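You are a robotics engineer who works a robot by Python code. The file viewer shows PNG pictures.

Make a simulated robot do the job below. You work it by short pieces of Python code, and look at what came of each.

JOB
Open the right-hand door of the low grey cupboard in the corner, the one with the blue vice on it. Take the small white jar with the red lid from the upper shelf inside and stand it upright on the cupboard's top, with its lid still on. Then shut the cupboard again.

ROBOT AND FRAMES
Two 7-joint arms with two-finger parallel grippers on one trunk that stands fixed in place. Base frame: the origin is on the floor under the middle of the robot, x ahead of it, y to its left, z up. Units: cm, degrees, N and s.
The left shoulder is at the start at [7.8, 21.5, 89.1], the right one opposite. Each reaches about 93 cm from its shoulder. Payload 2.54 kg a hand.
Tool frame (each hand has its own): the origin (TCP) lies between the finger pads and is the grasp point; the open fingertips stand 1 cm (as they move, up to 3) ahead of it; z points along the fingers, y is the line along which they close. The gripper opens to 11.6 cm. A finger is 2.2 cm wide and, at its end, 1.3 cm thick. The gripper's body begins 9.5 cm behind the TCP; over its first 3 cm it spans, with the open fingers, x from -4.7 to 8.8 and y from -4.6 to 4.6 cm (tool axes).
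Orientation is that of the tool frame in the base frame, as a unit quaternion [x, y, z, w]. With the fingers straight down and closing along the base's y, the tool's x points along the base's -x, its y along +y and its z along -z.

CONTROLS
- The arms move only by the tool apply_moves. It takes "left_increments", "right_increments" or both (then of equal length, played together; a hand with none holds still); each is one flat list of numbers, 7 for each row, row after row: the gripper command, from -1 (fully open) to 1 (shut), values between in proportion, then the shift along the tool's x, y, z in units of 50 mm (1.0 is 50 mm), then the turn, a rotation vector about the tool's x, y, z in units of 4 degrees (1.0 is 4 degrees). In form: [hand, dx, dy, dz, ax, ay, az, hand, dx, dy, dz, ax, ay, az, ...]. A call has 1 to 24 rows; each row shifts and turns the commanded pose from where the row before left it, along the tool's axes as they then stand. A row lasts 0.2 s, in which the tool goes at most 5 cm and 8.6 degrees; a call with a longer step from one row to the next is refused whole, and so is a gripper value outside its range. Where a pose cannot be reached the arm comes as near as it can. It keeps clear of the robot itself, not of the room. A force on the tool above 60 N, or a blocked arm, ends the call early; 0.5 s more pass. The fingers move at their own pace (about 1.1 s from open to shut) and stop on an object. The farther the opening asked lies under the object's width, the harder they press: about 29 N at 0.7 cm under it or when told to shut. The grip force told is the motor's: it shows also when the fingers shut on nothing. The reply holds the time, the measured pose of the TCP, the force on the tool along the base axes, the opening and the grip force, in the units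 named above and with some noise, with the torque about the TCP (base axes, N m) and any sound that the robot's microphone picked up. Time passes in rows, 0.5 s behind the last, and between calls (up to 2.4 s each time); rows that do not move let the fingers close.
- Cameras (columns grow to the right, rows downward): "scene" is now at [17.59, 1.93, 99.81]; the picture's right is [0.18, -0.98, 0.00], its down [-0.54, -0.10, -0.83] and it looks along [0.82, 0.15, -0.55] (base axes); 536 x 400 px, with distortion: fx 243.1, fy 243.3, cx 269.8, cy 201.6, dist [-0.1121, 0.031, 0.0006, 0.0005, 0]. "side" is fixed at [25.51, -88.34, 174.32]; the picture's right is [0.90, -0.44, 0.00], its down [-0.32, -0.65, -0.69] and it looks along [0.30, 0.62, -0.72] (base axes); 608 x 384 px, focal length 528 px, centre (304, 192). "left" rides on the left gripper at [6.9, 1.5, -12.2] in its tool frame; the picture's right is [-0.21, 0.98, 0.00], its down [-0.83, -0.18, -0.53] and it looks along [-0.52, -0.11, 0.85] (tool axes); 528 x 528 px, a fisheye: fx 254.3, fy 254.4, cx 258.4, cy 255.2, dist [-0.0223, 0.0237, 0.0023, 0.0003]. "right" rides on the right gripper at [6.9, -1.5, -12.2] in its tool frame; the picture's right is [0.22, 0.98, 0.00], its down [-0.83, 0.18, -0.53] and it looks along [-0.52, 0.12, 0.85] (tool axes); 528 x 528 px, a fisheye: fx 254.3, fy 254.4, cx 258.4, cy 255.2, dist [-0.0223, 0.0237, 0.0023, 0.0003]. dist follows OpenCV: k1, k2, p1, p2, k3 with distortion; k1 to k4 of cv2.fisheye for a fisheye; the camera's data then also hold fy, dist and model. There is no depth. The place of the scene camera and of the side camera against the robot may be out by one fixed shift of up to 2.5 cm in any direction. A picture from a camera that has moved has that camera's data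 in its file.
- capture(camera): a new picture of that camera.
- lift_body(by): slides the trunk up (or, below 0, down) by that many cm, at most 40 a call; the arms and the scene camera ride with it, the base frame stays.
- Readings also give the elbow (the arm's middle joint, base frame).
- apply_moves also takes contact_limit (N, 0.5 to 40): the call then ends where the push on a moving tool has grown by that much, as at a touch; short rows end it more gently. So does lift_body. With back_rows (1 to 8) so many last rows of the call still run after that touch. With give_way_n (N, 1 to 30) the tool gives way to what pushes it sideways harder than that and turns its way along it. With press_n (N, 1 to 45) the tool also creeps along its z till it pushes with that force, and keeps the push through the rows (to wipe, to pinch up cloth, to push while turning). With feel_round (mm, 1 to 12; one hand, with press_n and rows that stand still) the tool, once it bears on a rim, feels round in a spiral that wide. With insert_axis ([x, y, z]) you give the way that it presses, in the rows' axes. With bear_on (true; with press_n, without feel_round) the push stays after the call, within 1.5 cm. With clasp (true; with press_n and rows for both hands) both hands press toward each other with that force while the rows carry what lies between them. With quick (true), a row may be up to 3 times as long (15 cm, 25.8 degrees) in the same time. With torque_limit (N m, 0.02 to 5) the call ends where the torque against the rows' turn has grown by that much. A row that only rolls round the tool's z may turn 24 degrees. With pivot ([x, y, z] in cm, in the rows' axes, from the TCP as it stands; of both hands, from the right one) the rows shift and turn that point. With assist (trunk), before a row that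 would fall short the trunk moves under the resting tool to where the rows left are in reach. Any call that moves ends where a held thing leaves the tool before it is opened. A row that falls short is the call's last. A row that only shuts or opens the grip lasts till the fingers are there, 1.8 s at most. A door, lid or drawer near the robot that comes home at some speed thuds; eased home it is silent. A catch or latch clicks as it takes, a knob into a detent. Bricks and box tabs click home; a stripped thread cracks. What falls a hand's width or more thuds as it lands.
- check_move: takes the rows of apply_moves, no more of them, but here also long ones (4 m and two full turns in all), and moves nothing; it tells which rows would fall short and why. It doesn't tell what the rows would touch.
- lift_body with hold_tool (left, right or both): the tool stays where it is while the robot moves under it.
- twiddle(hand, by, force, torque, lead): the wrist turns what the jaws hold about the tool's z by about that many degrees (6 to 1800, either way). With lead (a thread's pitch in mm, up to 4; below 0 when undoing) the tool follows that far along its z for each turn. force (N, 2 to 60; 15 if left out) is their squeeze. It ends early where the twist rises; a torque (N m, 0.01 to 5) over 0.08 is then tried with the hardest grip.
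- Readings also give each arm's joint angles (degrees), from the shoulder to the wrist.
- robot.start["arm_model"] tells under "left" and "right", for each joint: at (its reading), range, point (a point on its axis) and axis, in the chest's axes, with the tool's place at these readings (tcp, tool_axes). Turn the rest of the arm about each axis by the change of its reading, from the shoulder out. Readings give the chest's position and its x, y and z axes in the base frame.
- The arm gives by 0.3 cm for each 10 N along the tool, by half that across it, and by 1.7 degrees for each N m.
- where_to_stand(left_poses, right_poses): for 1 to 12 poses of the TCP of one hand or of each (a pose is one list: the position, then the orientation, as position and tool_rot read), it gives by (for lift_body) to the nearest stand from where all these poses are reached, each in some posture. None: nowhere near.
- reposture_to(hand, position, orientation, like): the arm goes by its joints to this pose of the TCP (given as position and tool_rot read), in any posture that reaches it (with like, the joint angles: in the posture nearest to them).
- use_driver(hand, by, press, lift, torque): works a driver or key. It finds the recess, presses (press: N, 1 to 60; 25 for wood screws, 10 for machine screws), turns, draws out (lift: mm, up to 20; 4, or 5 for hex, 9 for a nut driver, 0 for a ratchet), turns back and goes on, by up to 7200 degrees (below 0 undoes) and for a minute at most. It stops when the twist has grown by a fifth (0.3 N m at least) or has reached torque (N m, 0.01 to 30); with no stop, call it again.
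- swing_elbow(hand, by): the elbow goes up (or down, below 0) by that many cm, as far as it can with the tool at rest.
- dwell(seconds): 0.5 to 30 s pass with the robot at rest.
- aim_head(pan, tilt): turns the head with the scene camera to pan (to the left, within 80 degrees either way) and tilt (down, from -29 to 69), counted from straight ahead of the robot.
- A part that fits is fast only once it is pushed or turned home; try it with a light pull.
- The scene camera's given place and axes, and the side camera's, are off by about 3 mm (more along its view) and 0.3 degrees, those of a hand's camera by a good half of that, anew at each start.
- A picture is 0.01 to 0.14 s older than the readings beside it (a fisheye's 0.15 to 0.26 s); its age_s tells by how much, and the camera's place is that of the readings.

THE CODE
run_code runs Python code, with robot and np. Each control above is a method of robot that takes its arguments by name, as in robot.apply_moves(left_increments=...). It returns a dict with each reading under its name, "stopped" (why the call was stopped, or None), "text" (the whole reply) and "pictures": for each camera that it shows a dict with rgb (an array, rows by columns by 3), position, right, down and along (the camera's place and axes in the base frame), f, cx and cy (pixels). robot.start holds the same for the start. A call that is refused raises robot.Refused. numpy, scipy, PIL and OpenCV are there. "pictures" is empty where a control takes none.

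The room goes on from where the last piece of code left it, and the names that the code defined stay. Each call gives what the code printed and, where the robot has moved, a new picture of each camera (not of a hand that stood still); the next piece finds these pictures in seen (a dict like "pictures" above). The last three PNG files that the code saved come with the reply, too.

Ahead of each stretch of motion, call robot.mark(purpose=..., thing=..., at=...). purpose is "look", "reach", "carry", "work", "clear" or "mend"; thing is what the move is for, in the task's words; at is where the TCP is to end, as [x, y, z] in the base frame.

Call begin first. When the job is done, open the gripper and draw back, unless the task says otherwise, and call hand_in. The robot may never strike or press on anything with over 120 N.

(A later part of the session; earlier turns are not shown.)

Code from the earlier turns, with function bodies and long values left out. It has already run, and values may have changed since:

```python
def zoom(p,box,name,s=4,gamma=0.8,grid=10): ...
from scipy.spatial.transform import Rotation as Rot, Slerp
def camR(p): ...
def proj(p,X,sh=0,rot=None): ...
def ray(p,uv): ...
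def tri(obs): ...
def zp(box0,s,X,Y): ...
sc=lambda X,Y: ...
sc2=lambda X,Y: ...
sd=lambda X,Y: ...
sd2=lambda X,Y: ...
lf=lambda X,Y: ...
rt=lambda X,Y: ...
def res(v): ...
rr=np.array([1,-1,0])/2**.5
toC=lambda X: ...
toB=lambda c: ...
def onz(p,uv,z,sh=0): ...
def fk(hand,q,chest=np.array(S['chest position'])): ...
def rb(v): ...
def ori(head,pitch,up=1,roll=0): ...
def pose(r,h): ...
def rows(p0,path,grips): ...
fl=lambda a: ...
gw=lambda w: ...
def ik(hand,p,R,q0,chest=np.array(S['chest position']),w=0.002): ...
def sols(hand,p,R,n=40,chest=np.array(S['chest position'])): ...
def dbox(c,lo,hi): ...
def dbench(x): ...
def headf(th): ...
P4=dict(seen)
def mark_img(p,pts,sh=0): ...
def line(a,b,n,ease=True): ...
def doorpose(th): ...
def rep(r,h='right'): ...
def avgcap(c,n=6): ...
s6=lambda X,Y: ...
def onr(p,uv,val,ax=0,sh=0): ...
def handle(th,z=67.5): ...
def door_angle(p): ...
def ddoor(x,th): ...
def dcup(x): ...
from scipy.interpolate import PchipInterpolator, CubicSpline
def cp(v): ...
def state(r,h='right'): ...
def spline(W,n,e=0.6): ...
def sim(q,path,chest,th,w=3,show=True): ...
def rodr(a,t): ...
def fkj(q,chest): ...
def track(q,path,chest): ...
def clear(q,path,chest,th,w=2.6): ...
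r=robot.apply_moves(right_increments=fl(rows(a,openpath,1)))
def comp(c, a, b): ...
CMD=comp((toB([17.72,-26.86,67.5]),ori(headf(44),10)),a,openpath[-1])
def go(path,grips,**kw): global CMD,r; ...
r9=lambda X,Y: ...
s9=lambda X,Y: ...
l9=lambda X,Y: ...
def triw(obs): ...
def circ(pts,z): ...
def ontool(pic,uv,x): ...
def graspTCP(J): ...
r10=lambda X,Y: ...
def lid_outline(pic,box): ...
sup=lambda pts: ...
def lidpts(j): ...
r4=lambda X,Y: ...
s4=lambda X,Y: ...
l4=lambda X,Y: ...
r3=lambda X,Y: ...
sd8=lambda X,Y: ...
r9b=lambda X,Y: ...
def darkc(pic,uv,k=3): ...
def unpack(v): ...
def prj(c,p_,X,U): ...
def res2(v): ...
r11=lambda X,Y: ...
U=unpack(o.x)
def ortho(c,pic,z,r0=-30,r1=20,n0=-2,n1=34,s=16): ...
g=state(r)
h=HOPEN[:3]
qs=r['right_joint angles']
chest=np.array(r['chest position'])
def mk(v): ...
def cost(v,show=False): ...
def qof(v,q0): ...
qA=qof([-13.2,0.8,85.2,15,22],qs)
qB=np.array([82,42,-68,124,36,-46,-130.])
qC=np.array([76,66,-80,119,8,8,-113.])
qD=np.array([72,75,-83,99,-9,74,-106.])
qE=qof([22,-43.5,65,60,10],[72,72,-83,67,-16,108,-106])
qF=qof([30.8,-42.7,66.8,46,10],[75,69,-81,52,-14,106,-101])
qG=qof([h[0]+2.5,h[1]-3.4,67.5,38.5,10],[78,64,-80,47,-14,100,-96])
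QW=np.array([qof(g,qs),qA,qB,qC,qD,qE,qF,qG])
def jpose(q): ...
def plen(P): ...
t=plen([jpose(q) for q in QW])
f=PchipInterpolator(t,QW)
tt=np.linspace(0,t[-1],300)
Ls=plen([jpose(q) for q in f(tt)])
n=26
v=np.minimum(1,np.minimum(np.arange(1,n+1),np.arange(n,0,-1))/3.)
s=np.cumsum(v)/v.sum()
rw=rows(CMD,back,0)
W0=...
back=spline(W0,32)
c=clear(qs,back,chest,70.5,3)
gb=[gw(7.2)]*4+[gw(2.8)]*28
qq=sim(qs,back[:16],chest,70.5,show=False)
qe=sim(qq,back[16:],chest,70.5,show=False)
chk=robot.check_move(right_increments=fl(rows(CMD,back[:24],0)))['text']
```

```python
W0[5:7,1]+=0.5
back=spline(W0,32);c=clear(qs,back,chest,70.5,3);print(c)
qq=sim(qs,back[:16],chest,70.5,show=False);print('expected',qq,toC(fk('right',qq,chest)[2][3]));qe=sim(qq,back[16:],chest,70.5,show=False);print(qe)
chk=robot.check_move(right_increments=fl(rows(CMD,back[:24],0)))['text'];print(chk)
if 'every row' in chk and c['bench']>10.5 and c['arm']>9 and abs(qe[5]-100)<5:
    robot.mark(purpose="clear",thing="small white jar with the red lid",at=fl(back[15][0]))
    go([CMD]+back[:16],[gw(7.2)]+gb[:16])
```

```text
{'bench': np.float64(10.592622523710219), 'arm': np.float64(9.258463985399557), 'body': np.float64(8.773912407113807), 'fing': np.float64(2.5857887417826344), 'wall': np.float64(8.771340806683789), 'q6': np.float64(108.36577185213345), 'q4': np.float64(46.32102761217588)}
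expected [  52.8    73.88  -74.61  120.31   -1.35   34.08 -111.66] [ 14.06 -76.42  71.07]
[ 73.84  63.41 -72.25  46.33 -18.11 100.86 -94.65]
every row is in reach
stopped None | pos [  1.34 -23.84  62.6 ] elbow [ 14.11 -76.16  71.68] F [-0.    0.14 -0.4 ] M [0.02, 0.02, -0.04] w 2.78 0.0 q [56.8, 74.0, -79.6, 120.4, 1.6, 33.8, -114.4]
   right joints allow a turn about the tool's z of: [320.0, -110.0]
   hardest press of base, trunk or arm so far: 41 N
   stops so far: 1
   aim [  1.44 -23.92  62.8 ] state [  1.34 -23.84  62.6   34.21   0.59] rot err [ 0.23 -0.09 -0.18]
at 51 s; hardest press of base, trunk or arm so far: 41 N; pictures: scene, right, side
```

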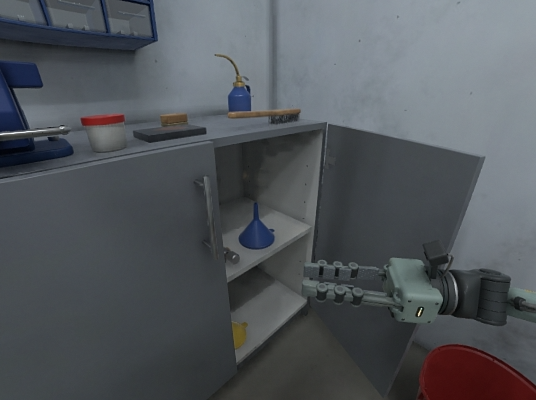

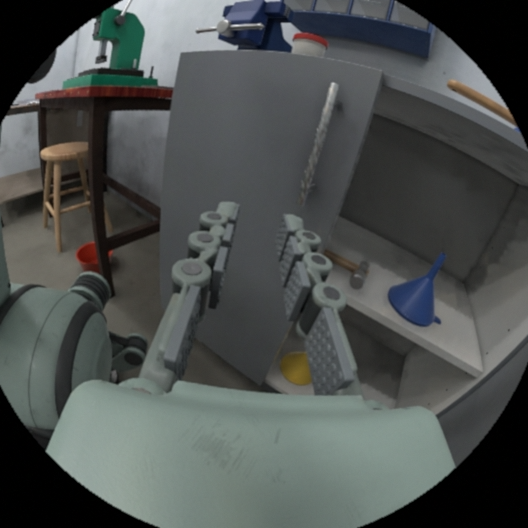

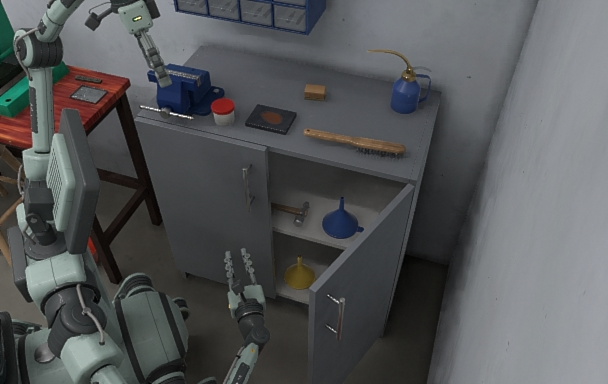

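```python
c=clear(r['right_joint angles'],back[16:],chest,70.5,2.8);print(c)
if c['bench']>10:
    robot.mark(purpose="reach",thing="handle of the right-hand cupboard door",at=fl(toB(h)))
    go(back[16:],gb[16:])
    print(prj('right',seen['right'],[handle(70.5,75.5),handle(70.5,58.6)],U))
    zoom(seen['right'],(160,70,380,340),'a.png',3)
```

```text
{'bench': np.float64(10.511329962420533), 'arm': np.float64(9.258411226590585), 'body': np.float64(8.773912407113807), 'fing': np.float64(2.534480689819321), 'wall': np.float64(8.77134087865685), 'q6': np.float64(108.5888591043069), 'q4': np.float64(46.321048693795426)}
stopped None | pos [ 34.05 -37.63  67.48] elbow [ 17.45 -69.68  73.92] F [ 0.21 -0.64  0.  ] M [-0.02, 0.02, -0.03] w 2.78 0.1 q [75.7, 63.8, -76.1, 46.6, -16.1, 100.4, -95.3]
   right joints allow a turn about the tool's z of: [280.0, -80.0]
   hardest press of base, trunk or arm so far: 41 N
   stops so far: 1
   aim [ 34.12 -37.62  67.5 ] state [ 34.05 -37.63  67.48  38.41   9.96] rot err [ 0.09 -0.04 -0.31]
[[1058.06  491.95]
 [ 594.31  635.43]]
at 55 s; hardest press of base, trunk or arm so far: 41 N; pictures: scene, right, side, a.png
```

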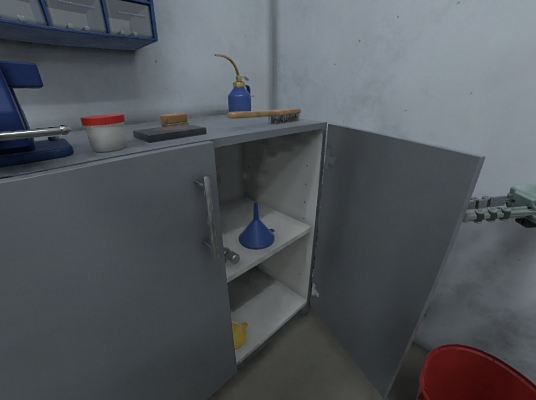

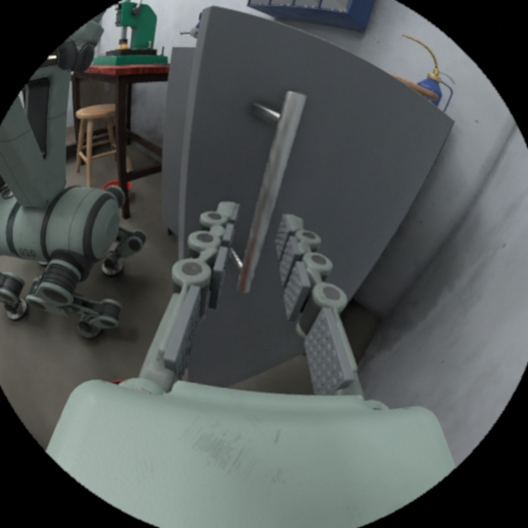

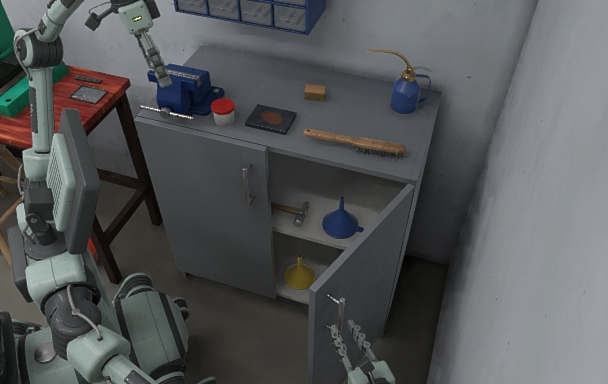

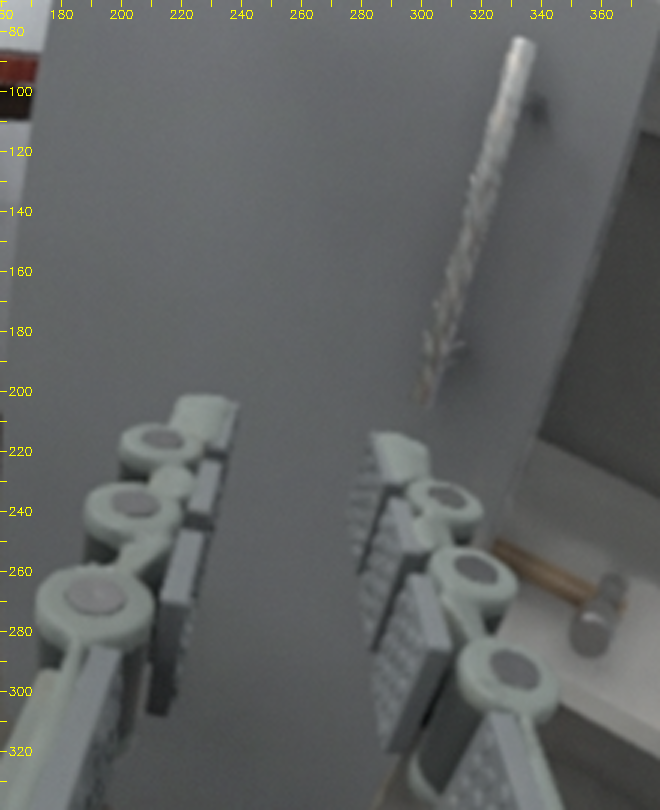

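```python
Gd=(handle(70.5),ori(45+38.5,10))
robot.mark(purpose="reach",thing="handle of the right-hand cupboard door",at=fl(Gd[0]))
go(line(CMD,Gd,4)+[Gd],[gw(2.8)]*4+[1])
if r['stopped'] is None and 0.8<r['right_gripper_width']<1.5 and np.linalg.norm(r['right_force'])<12:
    ths=[69,66,62,57.5,53,48.5,44,39.5,35,30.5,26,21.5,17,13,9.5,6.5,4.3,3]
    psf=lambda t:np.interp(t,[0,20,32,44,55,70.5],[0,25,37,43.5,43,38.5])
    cl=[(handle(t),ori(45+psf(t),10)) for t in ths]
    Q,PP=track(r['right_joint angles'],cl,chest);print('bench',dbench(PP[:,3]).min(),Q[-1])
    if dbench(PP[:,3]).min()>11:
        robot.mark(purpose="work",thing="right-hand cupboard door, pushed shut",at=fl(handle(0)))
        go(cl,1)
```

```text
stopped None | pos [ 31.47 -34.1   67.38] elbow [ 17.08 -70.27  73.74] F [-0.21 -1.2   0.3 ] M [0.12, -0.06, 0.04] w 1.06 29.0 q [74.1, 65.1, -75.2, 56.3, -15.8, 92.3, -93.5]
   right joints allow a turn about the tool's z of: [280.0, -80.0]
   hardest press of base, trunk or arm so far: 41 N
   stops so far: 1
   aim [ 31.65 -34.12  67.5 ] state [ 31.47 -34.1   67.38  38.52   9.84] rot err [-0.02 -0.16 -0.3 ]
bench 14.552859513893452 [ 106.95   44.16 -120.81  118.33  -24.64  -24.11  -57.12]
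stopped None | pos [ 5.24 -5.62 67.45] elbow [ 18.66 -58.56  82.73] F [ 1.41  1.84 -0.5 ] M [-0.11, -0.11, -0.06] w 1.12 27.3 q [103.6, 45.4, -116.9, 118.3, -20.0, -23.4, -63.9]
   right joints allow a turn about the tool's z of: [360.0, -150.0]
   hardest press of base, trunk or arm so far: 41 N
   stops so far: 1
   aim [ 5.03 -5.72 67.5 ] state [ 5.24 -5.62 67.45  3.32 10.19] rot err [0.43 0.19 0.06]
at 61 s; hardest press of base, trunk or arm so far: 41 N; pictures: scene, right, side
```

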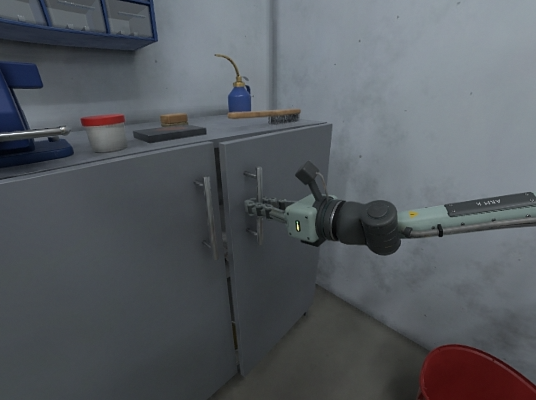

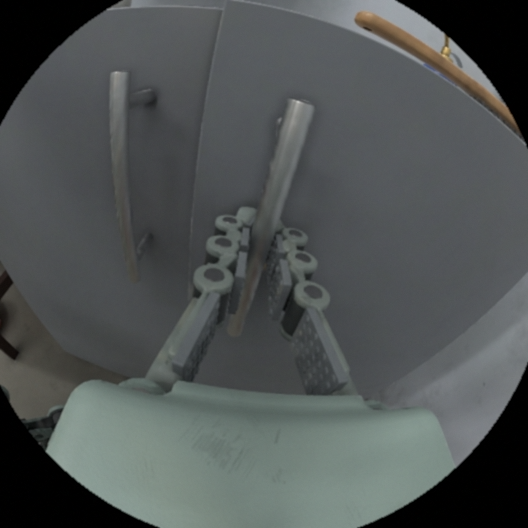

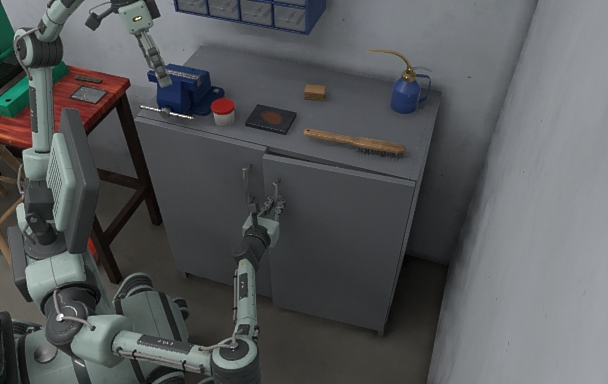

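```python
go([(handle(t)+0.1*rr,ori(45+max(t,0)*1.25,10)) for t in (2.2,1.4,0.8,0.3,0,-0.3,-0.6,-0.9,-1.2)],1,contact_limit=7);
zoom(avgcap('side',2),(235,125,305,195),'a.png',10,grid=5)
zoom(P4['side'],(235,125,305,195),'b.png',10,grid=5)
```

```text
stopped stopped in row 9 (right hand): the force on the tool changed by as much as was asked; the commanded pose now lies on the row's line, as far along as the tool got | pos [ 4.93 -3.26 67.41] elbow [ 18.31 -54.88  83.74] F [0.64 0.21 1.  ] M [-0.02, -0.06, -0.06] w 1.12 28.1 q [104.2, 39.8, -117.6, 116.2, -15.8, -29.6, -64.5]
   right joints allow a turn about the tool's z of: [350.0, -150.0]
   heard: click
   hardest press of base, trunk or arm so far: 41 N
   stops so far: 1
   stopped in row 9 (right hand): the force on the tool changed by as much as was asked; the commanded pose now lies on the row's line, as far along as the tool got
   aim [ 4.81 -3.17 67.5 ] state [ 4.93 -3.26 67.41  0.05 10.03] rot err [-0.05  0.03  0.06]
at 63 s; hardest press of base, trunk or arm so far: 41 N; pictures: scene, right, side, a.png, b.png
```

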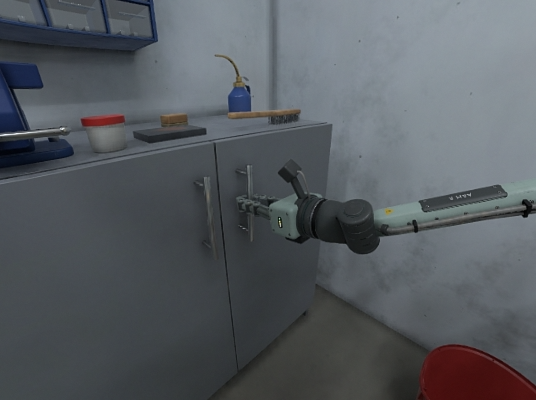

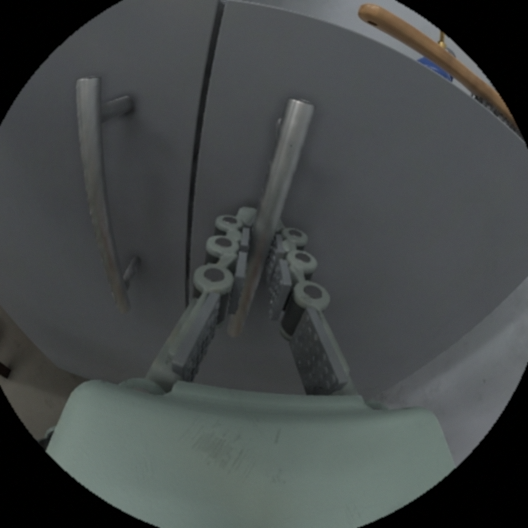

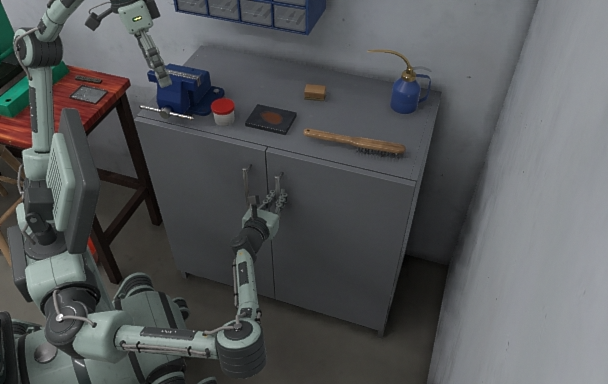

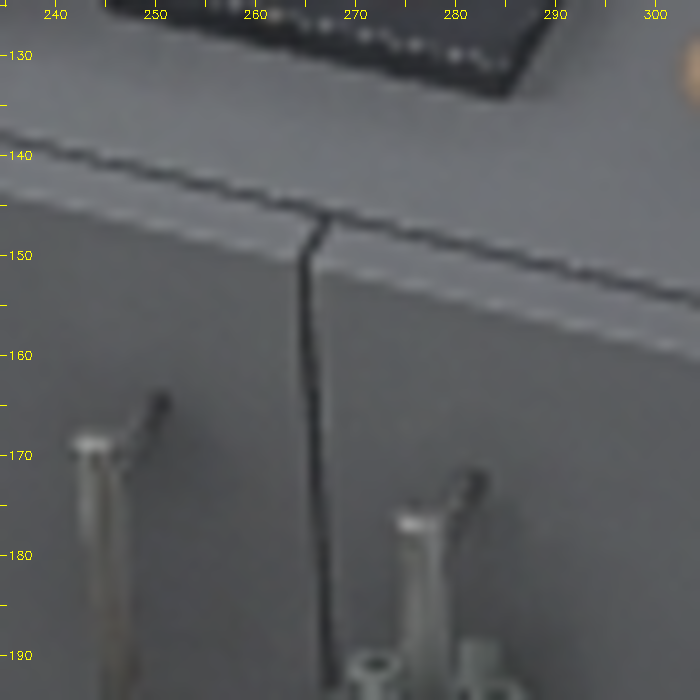

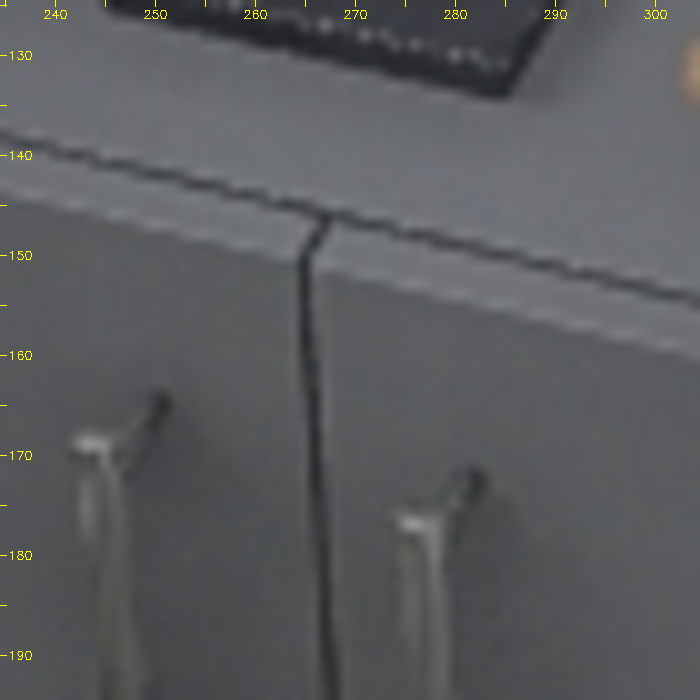

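```python
end=(CMD[0]-CMD[1].apply([0,0,12.5]),CMD[1]);pa=line(CMD,end,7)
Q,PP=track(r['right_joint angles'],pa,chest);print('bench',dbench(PP[:,3]).min())
if dbench(PP[:,3]).min()>11:
    robot.mark(purpose="clear",thing="handle of the right-hand cupboard door",at=fl(end[0]))
    go([CMD]+pa,[gw(3.5)]*2+[-1]*6)
zoom(avgcap('side',2),(130,40,460,240),'a.png',3)
zoom(avgcap('scene',2),(40,80,300,270),'b.png',4)
```

```text
bench 12.88622569043091
stopped None | pos [  4.72 -15.74  69.58] elbow [ 17.37 -68.65  83.67] F [ 0.64  0.21 -0.5 ] M [0.0, 0.03, -0.01] w 11.64 0.1 q [113.0, 61.4, -124.2, 135.8, -14.4, -27.0, -71.5]
   right joints allow a turn about the tool's z of: [360.0, -130.0]
   hardest press of base, trunk or arm so far: 41 N
   stops so far: 1
   aim [  4.94 -15.57  69.59] state [  4.72 -15.74  69.58  -0.28  10.11] rot err [ 0.33  0.08 -0.06]
at 66 s; hardest press of base, trunk or arm so far: 41 N; pictures: scene, right, side, a.png, b.png
```

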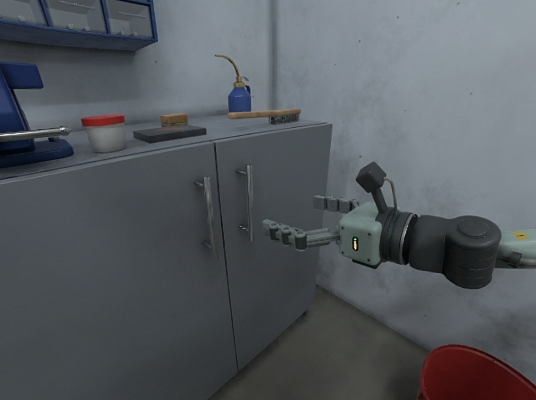

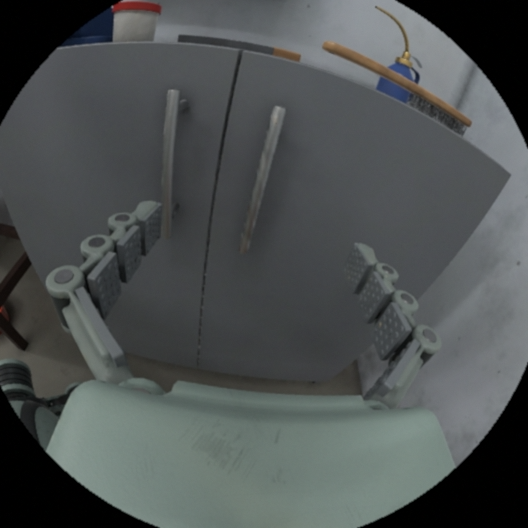

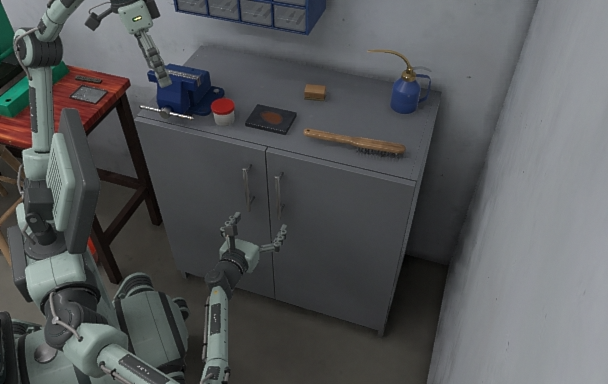

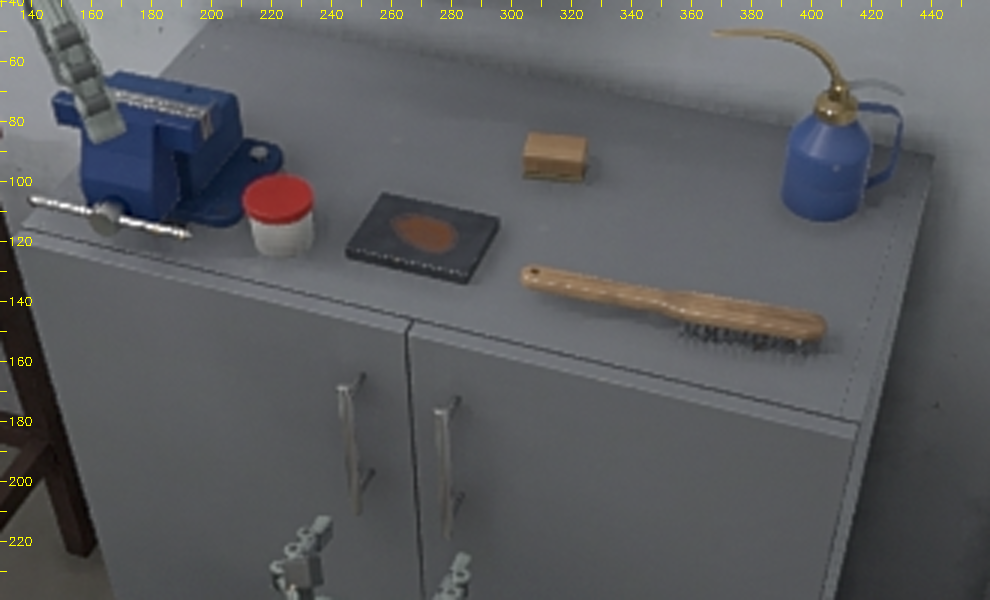

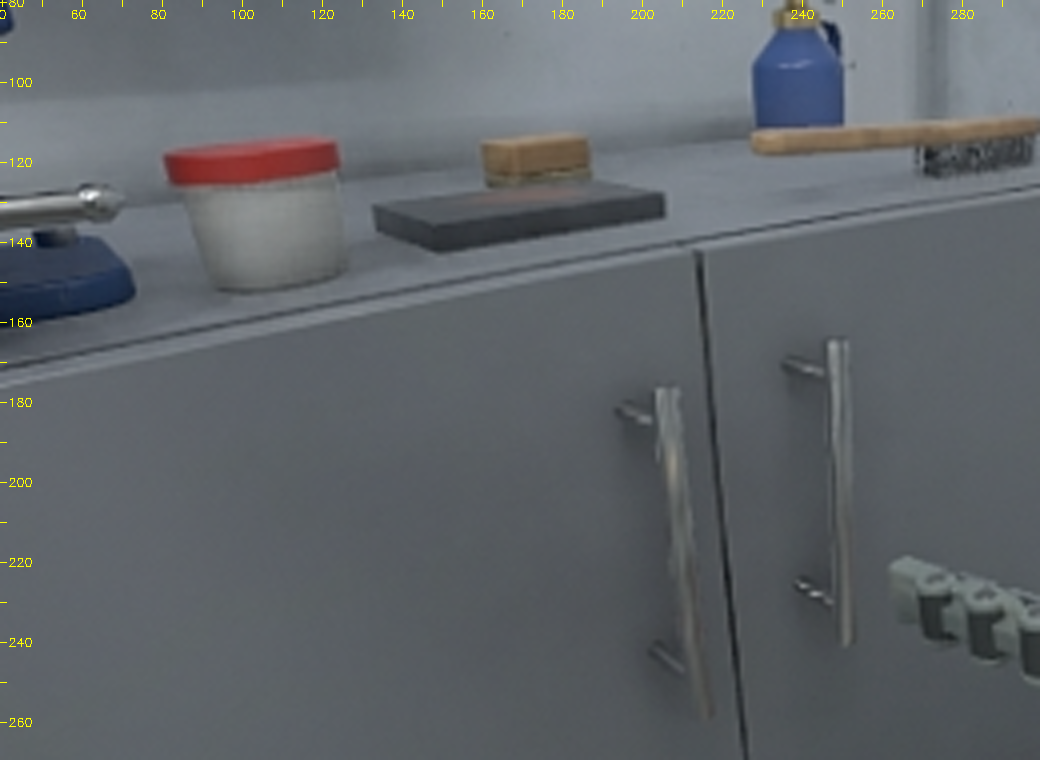

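Request:
hand_in()

```text
Handed in.
```

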